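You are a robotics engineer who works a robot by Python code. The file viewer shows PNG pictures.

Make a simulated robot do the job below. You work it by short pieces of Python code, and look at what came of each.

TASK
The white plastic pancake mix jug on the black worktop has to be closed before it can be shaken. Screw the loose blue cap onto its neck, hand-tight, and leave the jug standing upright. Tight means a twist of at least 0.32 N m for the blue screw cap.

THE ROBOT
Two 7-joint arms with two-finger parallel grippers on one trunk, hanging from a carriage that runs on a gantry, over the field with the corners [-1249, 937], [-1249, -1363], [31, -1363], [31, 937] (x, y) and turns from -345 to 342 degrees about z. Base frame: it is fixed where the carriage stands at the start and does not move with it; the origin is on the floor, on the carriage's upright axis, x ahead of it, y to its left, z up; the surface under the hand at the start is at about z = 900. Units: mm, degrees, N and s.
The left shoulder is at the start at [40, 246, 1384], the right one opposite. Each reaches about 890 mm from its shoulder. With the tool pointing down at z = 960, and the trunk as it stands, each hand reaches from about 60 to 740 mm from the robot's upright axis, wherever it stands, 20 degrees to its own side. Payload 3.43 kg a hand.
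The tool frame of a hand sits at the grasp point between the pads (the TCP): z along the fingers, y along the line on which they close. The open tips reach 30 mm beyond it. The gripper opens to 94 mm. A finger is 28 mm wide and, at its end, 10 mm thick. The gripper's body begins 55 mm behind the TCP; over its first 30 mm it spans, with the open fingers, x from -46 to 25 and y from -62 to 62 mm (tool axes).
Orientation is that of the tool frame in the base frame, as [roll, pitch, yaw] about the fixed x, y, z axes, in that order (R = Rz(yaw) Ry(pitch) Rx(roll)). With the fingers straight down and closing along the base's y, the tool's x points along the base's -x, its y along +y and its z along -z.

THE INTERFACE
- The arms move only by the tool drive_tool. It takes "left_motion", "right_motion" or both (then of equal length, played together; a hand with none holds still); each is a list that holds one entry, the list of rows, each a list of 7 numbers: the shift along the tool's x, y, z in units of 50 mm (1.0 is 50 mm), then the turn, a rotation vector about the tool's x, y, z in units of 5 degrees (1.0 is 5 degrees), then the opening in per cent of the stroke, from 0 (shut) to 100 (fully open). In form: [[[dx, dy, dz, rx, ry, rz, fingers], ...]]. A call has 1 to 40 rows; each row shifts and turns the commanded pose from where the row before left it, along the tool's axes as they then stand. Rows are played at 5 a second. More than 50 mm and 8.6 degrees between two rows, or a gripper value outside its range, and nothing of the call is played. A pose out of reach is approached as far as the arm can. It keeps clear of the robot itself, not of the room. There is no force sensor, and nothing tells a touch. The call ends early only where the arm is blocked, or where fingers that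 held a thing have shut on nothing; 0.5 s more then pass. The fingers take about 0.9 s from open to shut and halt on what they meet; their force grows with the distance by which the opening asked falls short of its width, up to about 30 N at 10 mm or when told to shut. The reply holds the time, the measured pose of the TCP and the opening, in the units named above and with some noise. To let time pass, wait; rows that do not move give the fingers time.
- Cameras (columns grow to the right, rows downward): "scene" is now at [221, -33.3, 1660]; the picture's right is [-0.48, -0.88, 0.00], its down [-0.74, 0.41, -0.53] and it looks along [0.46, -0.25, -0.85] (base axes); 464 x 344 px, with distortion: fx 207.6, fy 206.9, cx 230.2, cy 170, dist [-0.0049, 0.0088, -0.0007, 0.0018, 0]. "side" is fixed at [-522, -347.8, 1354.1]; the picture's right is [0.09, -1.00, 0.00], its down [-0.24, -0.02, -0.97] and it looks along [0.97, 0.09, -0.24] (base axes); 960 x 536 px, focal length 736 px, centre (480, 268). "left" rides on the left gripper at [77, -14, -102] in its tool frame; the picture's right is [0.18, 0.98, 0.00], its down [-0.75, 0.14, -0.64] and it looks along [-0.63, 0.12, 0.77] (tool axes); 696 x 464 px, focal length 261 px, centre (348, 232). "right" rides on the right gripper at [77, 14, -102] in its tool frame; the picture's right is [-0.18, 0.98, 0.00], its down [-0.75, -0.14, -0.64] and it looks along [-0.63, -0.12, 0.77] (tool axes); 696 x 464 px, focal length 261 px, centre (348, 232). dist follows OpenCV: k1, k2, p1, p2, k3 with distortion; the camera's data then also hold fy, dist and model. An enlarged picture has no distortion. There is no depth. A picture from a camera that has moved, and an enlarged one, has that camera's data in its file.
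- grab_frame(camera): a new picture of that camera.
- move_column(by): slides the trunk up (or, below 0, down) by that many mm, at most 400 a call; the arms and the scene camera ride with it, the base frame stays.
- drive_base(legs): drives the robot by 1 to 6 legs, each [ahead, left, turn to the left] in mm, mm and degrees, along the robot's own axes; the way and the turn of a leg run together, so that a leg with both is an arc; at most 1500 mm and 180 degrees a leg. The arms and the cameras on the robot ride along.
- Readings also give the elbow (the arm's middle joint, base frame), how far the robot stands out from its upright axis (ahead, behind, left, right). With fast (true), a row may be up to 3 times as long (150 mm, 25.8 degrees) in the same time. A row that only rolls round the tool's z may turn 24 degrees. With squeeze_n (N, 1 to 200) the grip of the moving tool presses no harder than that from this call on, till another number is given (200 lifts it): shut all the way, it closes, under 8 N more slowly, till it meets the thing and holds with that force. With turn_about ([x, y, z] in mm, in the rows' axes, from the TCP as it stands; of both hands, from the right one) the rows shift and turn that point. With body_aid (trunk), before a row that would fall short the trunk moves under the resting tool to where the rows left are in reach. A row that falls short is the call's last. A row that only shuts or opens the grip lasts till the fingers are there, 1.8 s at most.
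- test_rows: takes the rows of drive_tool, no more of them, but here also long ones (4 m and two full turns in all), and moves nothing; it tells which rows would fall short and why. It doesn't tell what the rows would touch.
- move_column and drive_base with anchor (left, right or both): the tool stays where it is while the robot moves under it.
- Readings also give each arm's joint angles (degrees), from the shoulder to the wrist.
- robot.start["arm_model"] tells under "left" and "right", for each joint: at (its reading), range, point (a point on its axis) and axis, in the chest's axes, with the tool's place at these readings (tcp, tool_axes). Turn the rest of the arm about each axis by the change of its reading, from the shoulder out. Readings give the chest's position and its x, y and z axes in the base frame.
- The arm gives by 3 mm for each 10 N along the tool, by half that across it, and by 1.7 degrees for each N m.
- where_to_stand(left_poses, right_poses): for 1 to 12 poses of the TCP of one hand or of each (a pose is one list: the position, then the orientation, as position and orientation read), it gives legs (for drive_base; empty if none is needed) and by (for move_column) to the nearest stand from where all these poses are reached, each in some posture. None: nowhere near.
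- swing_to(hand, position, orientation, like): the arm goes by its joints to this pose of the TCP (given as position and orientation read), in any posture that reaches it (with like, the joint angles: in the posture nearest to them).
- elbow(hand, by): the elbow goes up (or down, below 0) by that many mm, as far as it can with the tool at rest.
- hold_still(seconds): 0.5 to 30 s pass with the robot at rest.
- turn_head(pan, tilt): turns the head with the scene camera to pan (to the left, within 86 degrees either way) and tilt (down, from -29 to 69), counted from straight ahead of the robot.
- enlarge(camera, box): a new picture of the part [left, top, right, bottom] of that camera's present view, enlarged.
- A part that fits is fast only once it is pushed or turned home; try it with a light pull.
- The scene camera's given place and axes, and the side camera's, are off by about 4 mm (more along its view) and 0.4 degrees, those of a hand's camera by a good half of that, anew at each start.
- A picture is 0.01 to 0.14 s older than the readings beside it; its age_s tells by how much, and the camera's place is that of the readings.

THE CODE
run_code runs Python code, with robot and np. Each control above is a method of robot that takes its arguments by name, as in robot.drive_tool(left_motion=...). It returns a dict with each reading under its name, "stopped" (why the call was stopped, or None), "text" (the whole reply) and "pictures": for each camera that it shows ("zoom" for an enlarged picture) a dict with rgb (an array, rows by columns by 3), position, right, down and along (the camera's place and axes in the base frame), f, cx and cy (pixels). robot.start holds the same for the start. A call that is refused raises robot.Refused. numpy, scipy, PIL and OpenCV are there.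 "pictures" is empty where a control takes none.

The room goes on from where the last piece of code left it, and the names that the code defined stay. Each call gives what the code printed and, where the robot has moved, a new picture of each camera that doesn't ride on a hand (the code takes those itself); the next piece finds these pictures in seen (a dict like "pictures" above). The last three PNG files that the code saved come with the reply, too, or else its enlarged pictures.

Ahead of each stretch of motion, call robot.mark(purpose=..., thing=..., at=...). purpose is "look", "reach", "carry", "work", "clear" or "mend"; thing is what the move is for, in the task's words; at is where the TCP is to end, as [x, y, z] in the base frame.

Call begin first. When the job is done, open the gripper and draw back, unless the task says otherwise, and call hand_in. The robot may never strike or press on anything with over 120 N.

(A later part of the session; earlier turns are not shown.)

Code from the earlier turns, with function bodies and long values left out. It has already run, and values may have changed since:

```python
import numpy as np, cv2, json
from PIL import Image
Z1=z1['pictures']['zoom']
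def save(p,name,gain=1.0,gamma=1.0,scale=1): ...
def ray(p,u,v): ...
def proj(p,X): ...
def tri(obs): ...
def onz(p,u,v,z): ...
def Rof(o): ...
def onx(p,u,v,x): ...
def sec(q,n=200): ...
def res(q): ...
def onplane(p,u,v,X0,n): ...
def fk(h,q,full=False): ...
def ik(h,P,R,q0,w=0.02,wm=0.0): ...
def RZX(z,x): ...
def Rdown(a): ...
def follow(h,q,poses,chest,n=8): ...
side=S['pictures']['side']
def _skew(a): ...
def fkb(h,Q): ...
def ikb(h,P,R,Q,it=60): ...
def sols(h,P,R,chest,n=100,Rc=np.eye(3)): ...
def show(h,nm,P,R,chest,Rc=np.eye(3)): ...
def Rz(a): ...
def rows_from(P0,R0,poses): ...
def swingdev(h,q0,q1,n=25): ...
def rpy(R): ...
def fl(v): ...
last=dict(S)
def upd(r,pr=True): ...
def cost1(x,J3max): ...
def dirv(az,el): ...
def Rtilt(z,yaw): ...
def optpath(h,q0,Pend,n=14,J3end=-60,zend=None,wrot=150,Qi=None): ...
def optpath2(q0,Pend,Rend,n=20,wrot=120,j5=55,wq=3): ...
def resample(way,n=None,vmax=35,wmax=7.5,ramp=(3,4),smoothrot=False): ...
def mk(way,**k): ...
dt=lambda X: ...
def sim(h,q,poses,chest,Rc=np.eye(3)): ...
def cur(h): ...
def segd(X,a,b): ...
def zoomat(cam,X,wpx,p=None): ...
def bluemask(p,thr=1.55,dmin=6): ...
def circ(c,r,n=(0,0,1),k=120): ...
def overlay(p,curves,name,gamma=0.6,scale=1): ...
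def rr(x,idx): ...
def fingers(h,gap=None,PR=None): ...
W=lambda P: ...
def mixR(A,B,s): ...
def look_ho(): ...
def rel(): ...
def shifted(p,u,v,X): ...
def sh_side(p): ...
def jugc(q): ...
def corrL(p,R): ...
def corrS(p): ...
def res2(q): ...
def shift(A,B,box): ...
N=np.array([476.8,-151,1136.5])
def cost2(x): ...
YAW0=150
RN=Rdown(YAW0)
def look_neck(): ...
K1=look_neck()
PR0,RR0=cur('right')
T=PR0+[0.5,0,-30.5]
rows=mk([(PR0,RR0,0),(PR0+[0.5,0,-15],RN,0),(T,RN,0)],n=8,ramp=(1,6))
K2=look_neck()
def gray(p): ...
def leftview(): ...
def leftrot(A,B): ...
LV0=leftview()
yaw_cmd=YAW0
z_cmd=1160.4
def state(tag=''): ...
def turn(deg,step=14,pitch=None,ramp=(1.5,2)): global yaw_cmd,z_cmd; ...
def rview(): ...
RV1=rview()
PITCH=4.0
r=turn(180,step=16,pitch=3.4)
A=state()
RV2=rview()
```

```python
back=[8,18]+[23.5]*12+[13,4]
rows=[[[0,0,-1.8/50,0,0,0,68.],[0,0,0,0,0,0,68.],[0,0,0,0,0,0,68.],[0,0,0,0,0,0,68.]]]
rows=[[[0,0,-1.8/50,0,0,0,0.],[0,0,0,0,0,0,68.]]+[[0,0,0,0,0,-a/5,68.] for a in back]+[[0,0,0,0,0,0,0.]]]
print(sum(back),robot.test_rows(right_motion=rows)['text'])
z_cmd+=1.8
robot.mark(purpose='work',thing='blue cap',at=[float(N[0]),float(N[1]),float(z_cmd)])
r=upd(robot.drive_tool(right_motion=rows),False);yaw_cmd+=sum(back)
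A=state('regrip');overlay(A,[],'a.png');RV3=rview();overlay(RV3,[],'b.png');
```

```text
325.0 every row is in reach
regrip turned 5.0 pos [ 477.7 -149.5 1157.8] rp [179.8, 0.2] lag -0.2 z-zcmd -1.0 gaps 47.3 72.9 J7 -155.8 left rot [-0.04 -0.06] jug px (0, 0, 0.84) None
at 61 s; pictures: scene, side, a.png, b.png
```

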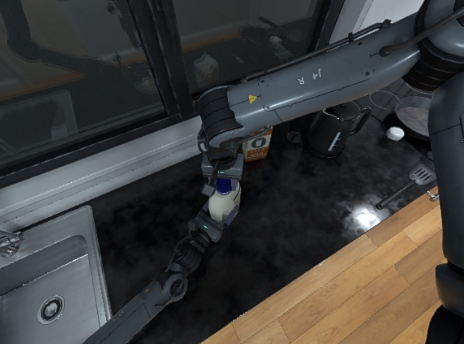

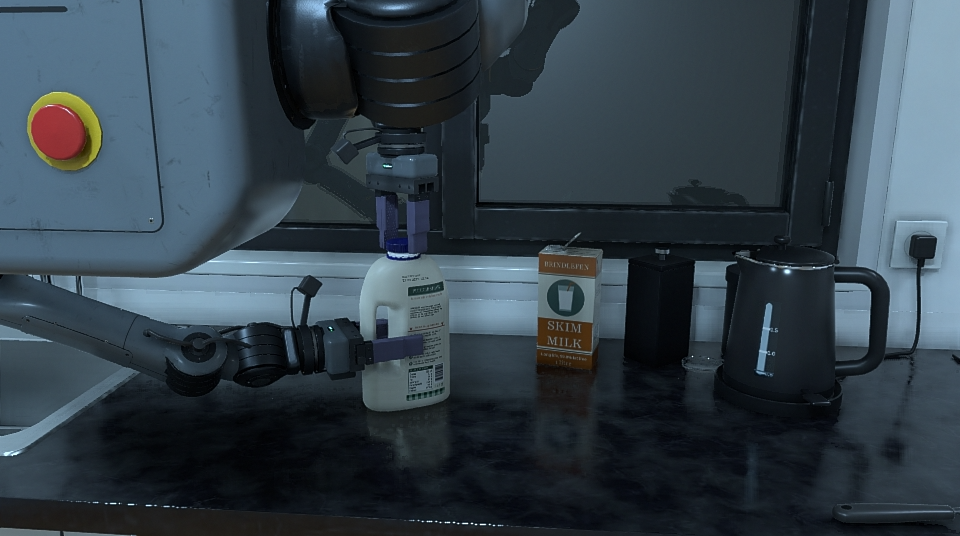

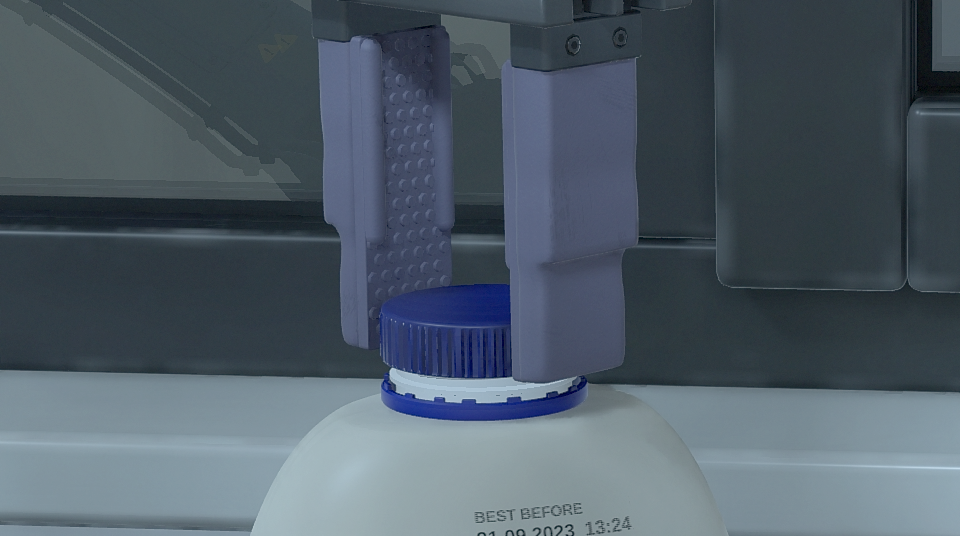

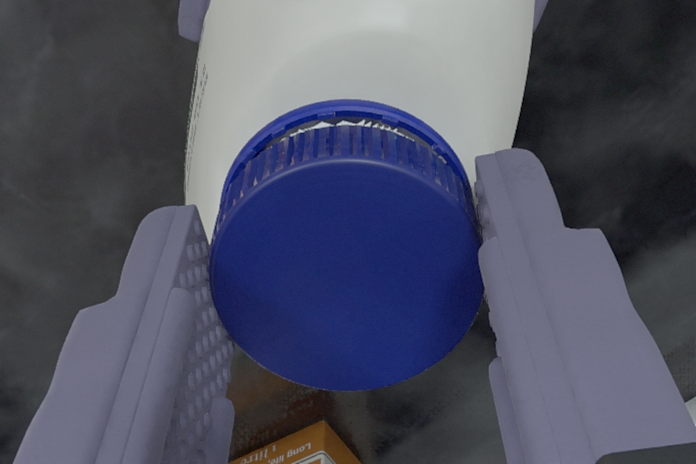

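```python
PITCH=3.6
for d in (110,70,50,45,40):
    r=turn(d,step=16,ramp=(1,1.5));A=state()
    lr=leftrot(LV0,leftview())[0];lag=(last['right_orientation'][2]-yaw_cmd+180)%360-180
    if lr<-0.25 or lag>0.35 or r['stopped']: break
print(r['text'])
overlay(A,[],'a.png');RV4=rview();overlay(RV4,[],'b.png');
```

```text
turned 115.0 pos [ 477.6 -151.8 1157.7] rp [179.9, 0.1] lag 0.3 z-zcmd 0.0 gaps 47.3 72.9 J7 -50.6 left rot [-0.75 -0.11] jug px (0, 1, 0.96) None
t: 63.0
left_position: [470.2, -134.0, 999.7]
left_orientation: [-36.0, -89.9, 153.7]
left_finger_gap: 72.9
left_joint angles: [40.3, 20.6, -93.0, 84.1, 23.8, 7.5, -133.3]
left_elbow: [247.9, 335.4, 1132.8]
right_position: [477.6, -151.8, 1157.7]
right_orientation: [179.9, 0.1, 35.3]
right_finger_gap: 47.3
right_joint angles: [115.8, 28.9, -118.1, 105.7, -69.6, 17.5, -50.6]
right_elbow: [328.2, -384.4, 1508.1]
right joints allow a turn about the tool's z of: [220.0, -130.0]
trunk travel left (down, up): [-539.0, 242.0]
robot x, y, heading: [-1.0, -0.8, 0.4]
stands out: [575.0, 94.0, 405.0, 462.0]
chest position: [0.2, -0.1, 1385.6]
chest axes: [[1.0, 0.0043, 0.0], [-0.0043, 1.0, -0.0001], [0.0, 0.0001, 1.0]]
head pan, tilt: [-28.7, 58.1]
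at 63 s; pictures: scene, side, a.png, b.png
```

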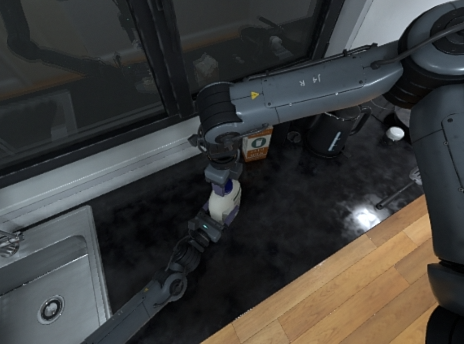

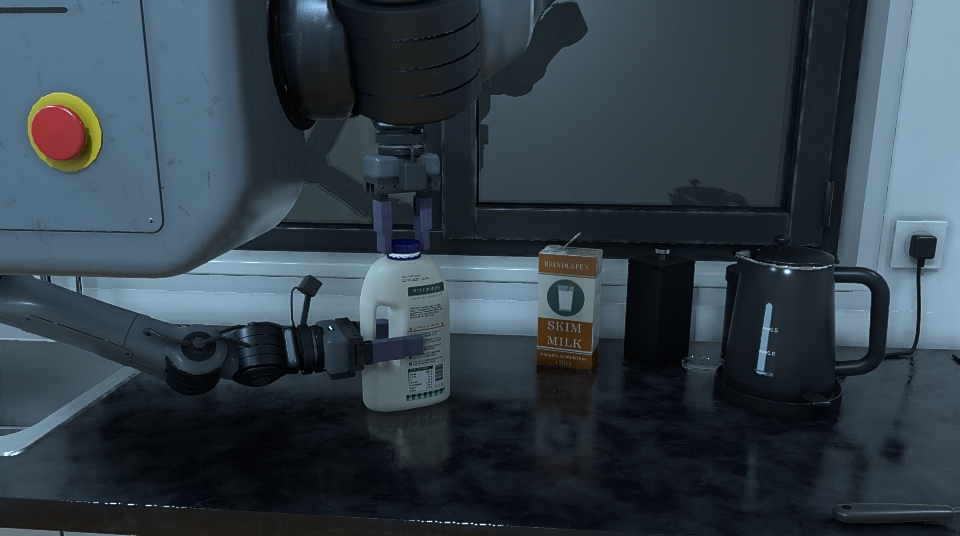

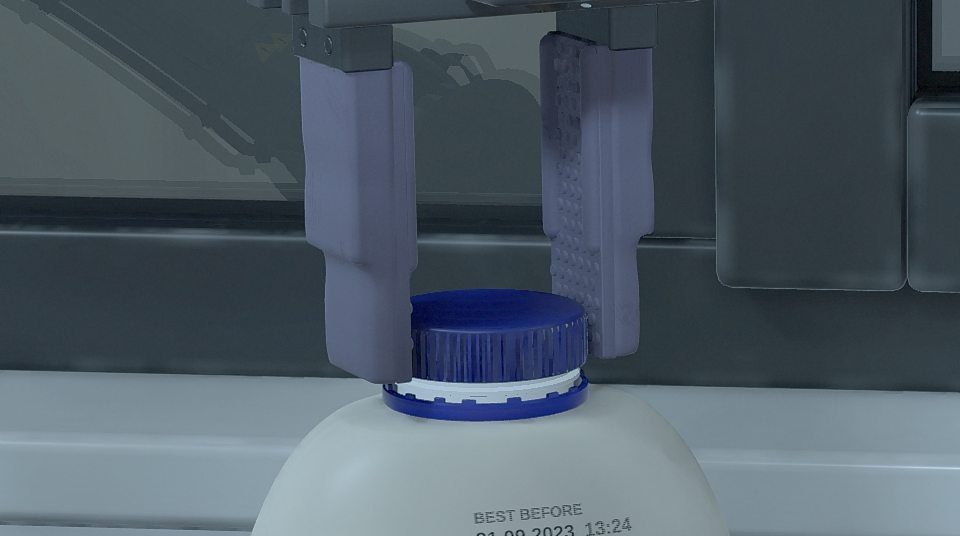

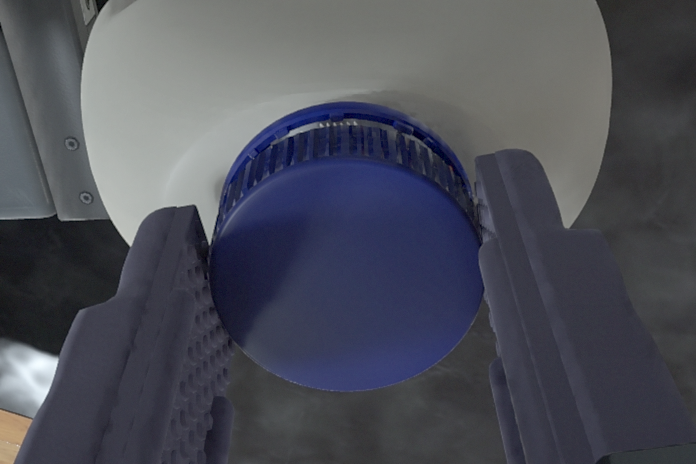

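```python
def capzoom(): return robot.enlarge(camera='side',box=[323,200,483,290])['pictures']['zoom']
def ribs(): return robot.enlarge(camera='right',box=[290,125,406,202])['pictures']['zoom']
B0=ribs()
r=turn(14,step=5,ramp=(0,0));A=state();B1=ribs()
Image.fromarray(np.vstack([overlay(B0,[],None)[60:330],overlay(B1,[],None)[60:330]])).save('b.png');overlay(A,[],'a.png');
```

```text
turned 129.0 pos [ 476.7 -150.4 1157.1] rp [179.6, 0.1] lag 1.0 z-zcmd -0.4 gaps 47.4 72.9 J7 -37.6 left rot [-1.5  -0.05] jug px (-4, 2, 0.88) None
at 64 s; pictures: scene, side, b.png, a.png
```

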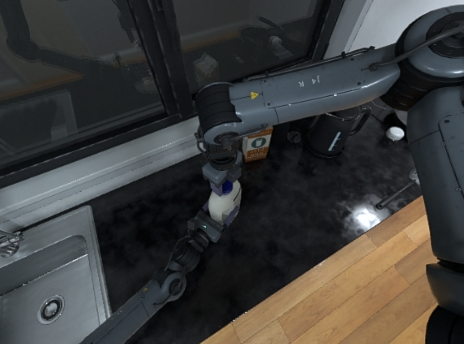

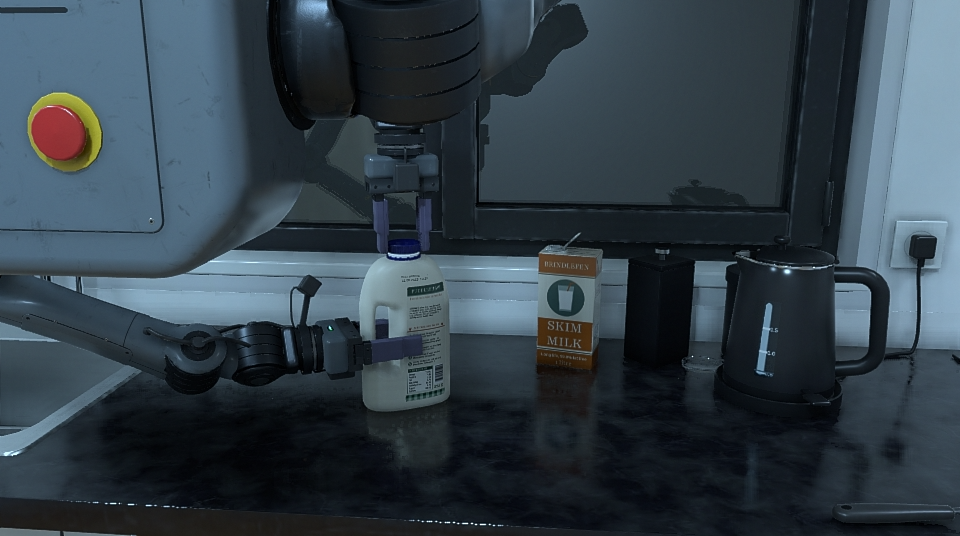

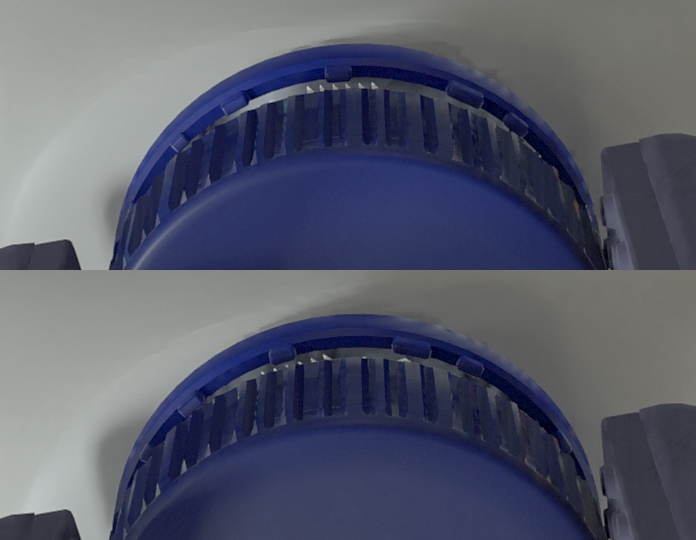

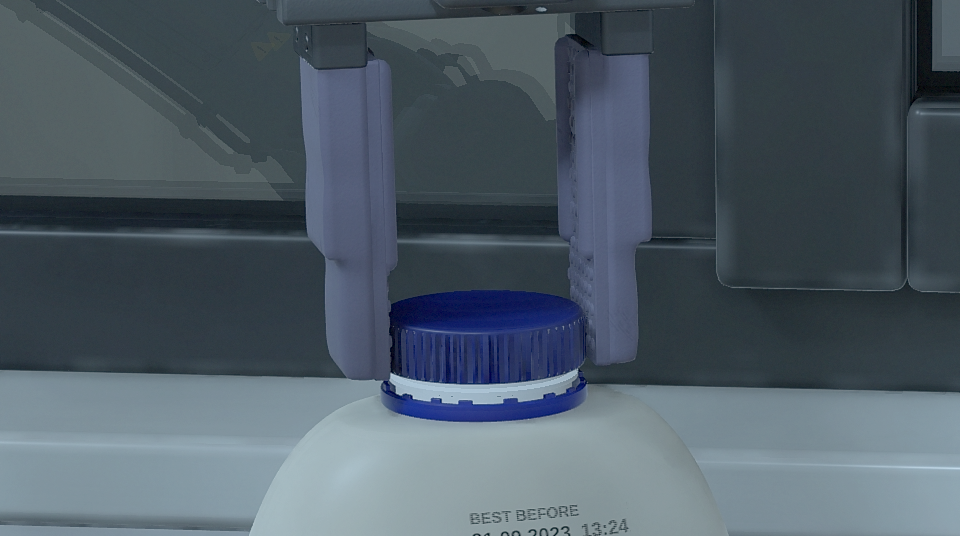

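```python
Atight=A
PR0,RR0=cur('right');PL0,RL0=cur('left')
n=9;k=np.arange(n)+.5;v=np.minimum(1,np.minimum(k/3,(n-k)/3));v/=v.sum()
robot.mark(purpose='clear',thing='blue cap',at=fl(PR0+[0,0,100]))
r=upd(robot.drive_tool(right_motion=[[[0,0,0,0,0,0,80.]]]),False)
print('after release',r['right_finger_gap'],leftrot(LV0,leftview()),(r['right_orientation'][2]-yaw_cmd+180)%360-180)
assert r['right_finger_gap']>65
m=n+3;k=np.arange(m)+.5;w=np.minimum(1,np.minimum(k/2,(m-k)/4));w/=w.sum()
rowsR=[[[0,0,float(-100*a/50),0,0,0,80.] for a in w]]
rowsL=[[[0,0,0,0,0,0,100.]]*3+[[float(20*a/50*(i>=4)*1.6),0,float(-150*a/50),0,0,0,100.] for i,a in enumerate(v)]]
rowsL[0].insert(0,[0,0,0,0,0,0,100.]);rowsR[0].append([0,0,0,0,0,0,80.])
t=robot.test_rows(left_motion=rowsL,right_motion=rowsR)['text'];print(t);assert 'every row' in t
robot.mark(purpose='clear',thing='pancake mix jug',at=fl(PL0+RL0@[18,0,-150]))
r=upd(robot.drive_tool(left_motion=rowsL,right_motion=rowsR))
E1=robot.enlarge(camera='side',box=[350,225,457,285])['pictures']['zoom']
E2=robot.enlarge(camera='side',box=[340,225,480,425])['pictures']['zoom']
E3=zoomat('right',N,200)
print('jug shift px (1.9 px/mm)',shift(Z1,E2,(440,120,580,210)),shift(Z1,E2,(460,360,585,475)))
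overlay(E1,[],'a.png');overlay(E2,[],'b.png');overlay(E3,[],'c.png');
```

```text
after release 75.3 [ 0.18 -0.07] -0.5
every row is in reach
t: 67.9
left_position: [398.8, -4.1, 1019.5]
left_orientation: [72.1, -89.9, 46.5]
left_finger_gap: 93.5
left_joint angles: [36.7, 44.5, -96.2, 107.2, 28.3, 9.5, -137.8]
left_elbow: [195.9, 461.3, 1173.3]
right_position: [477.5, -149.7, 1257.1]
right_orientation: [179.6, 0.0, 20.4]
right_finger_gap: 75.3
right_joint angles: [129.6, 27.1, -119.6, 104.7, -72.1, 30.8, -37.0]
right_elbow: [292.6, -374.6, 1574.7]
left joints allow a turn about the tool's z of: [40.0, -350.0]
right joints allow a turn about the tool's z of: [210.0, -140.0]
trunk travel left (down, up): [-539.0, 242.0]
robot x, y, heading: [-1.0, -0.8, 0.4]
stands out: [578.0, 94.0, 532.0, 452.0]
chest position: [0.2, 0.0, 1386.0]
chest axes: [[1.0, 0.0043, 0.0], [-0.0043, 1.0, 0.0], [0.0, 0.0, 1.0]]
head pan, tilt: [-28.7, 58.1]
jug shift px (1.9 px/mm) (0, 1, 0.92) (0, 1, 0.94)
at 68 s; pictures: scene, side, a.png, b.png, c.png
```

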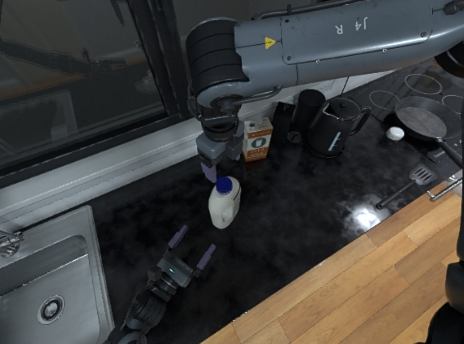

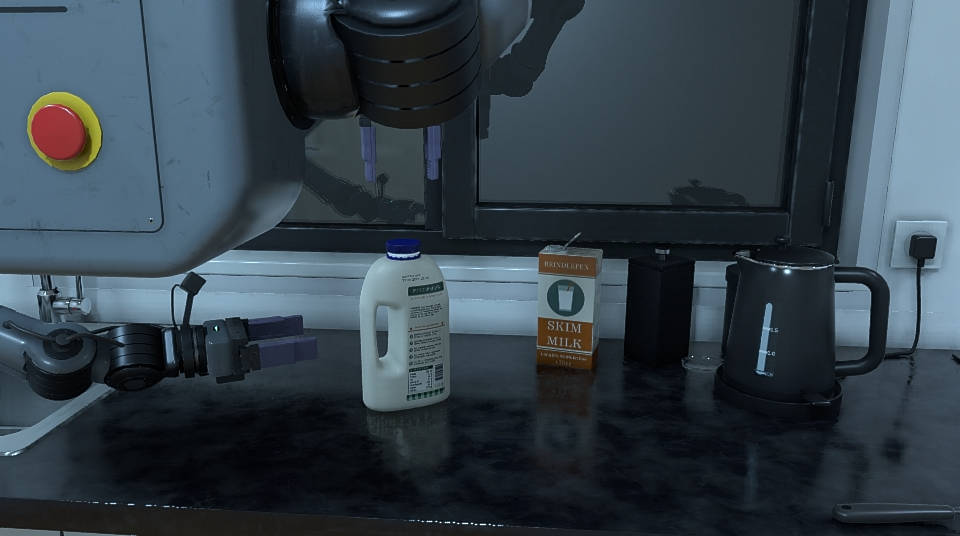

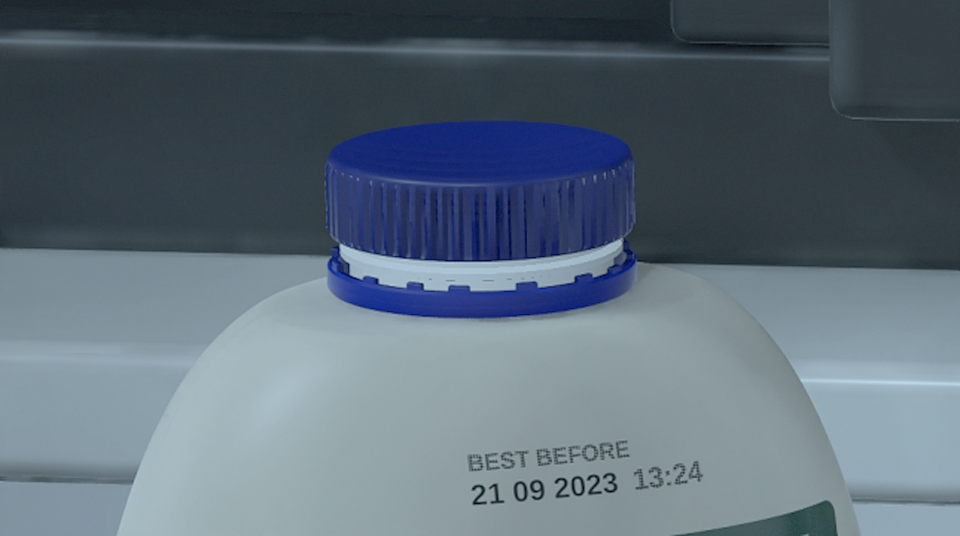

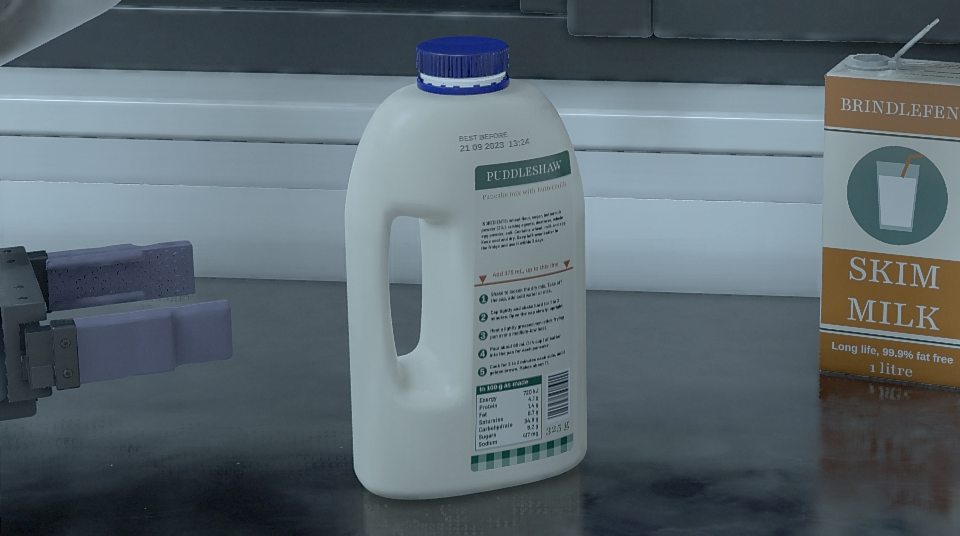

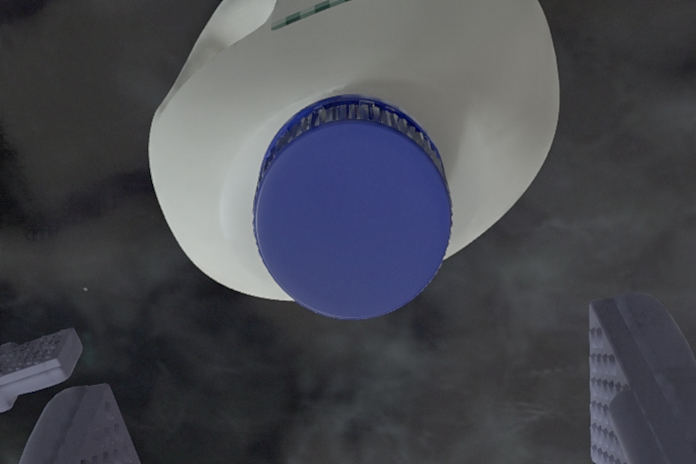

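Request:
hand_in()

```text
Handed in.
```

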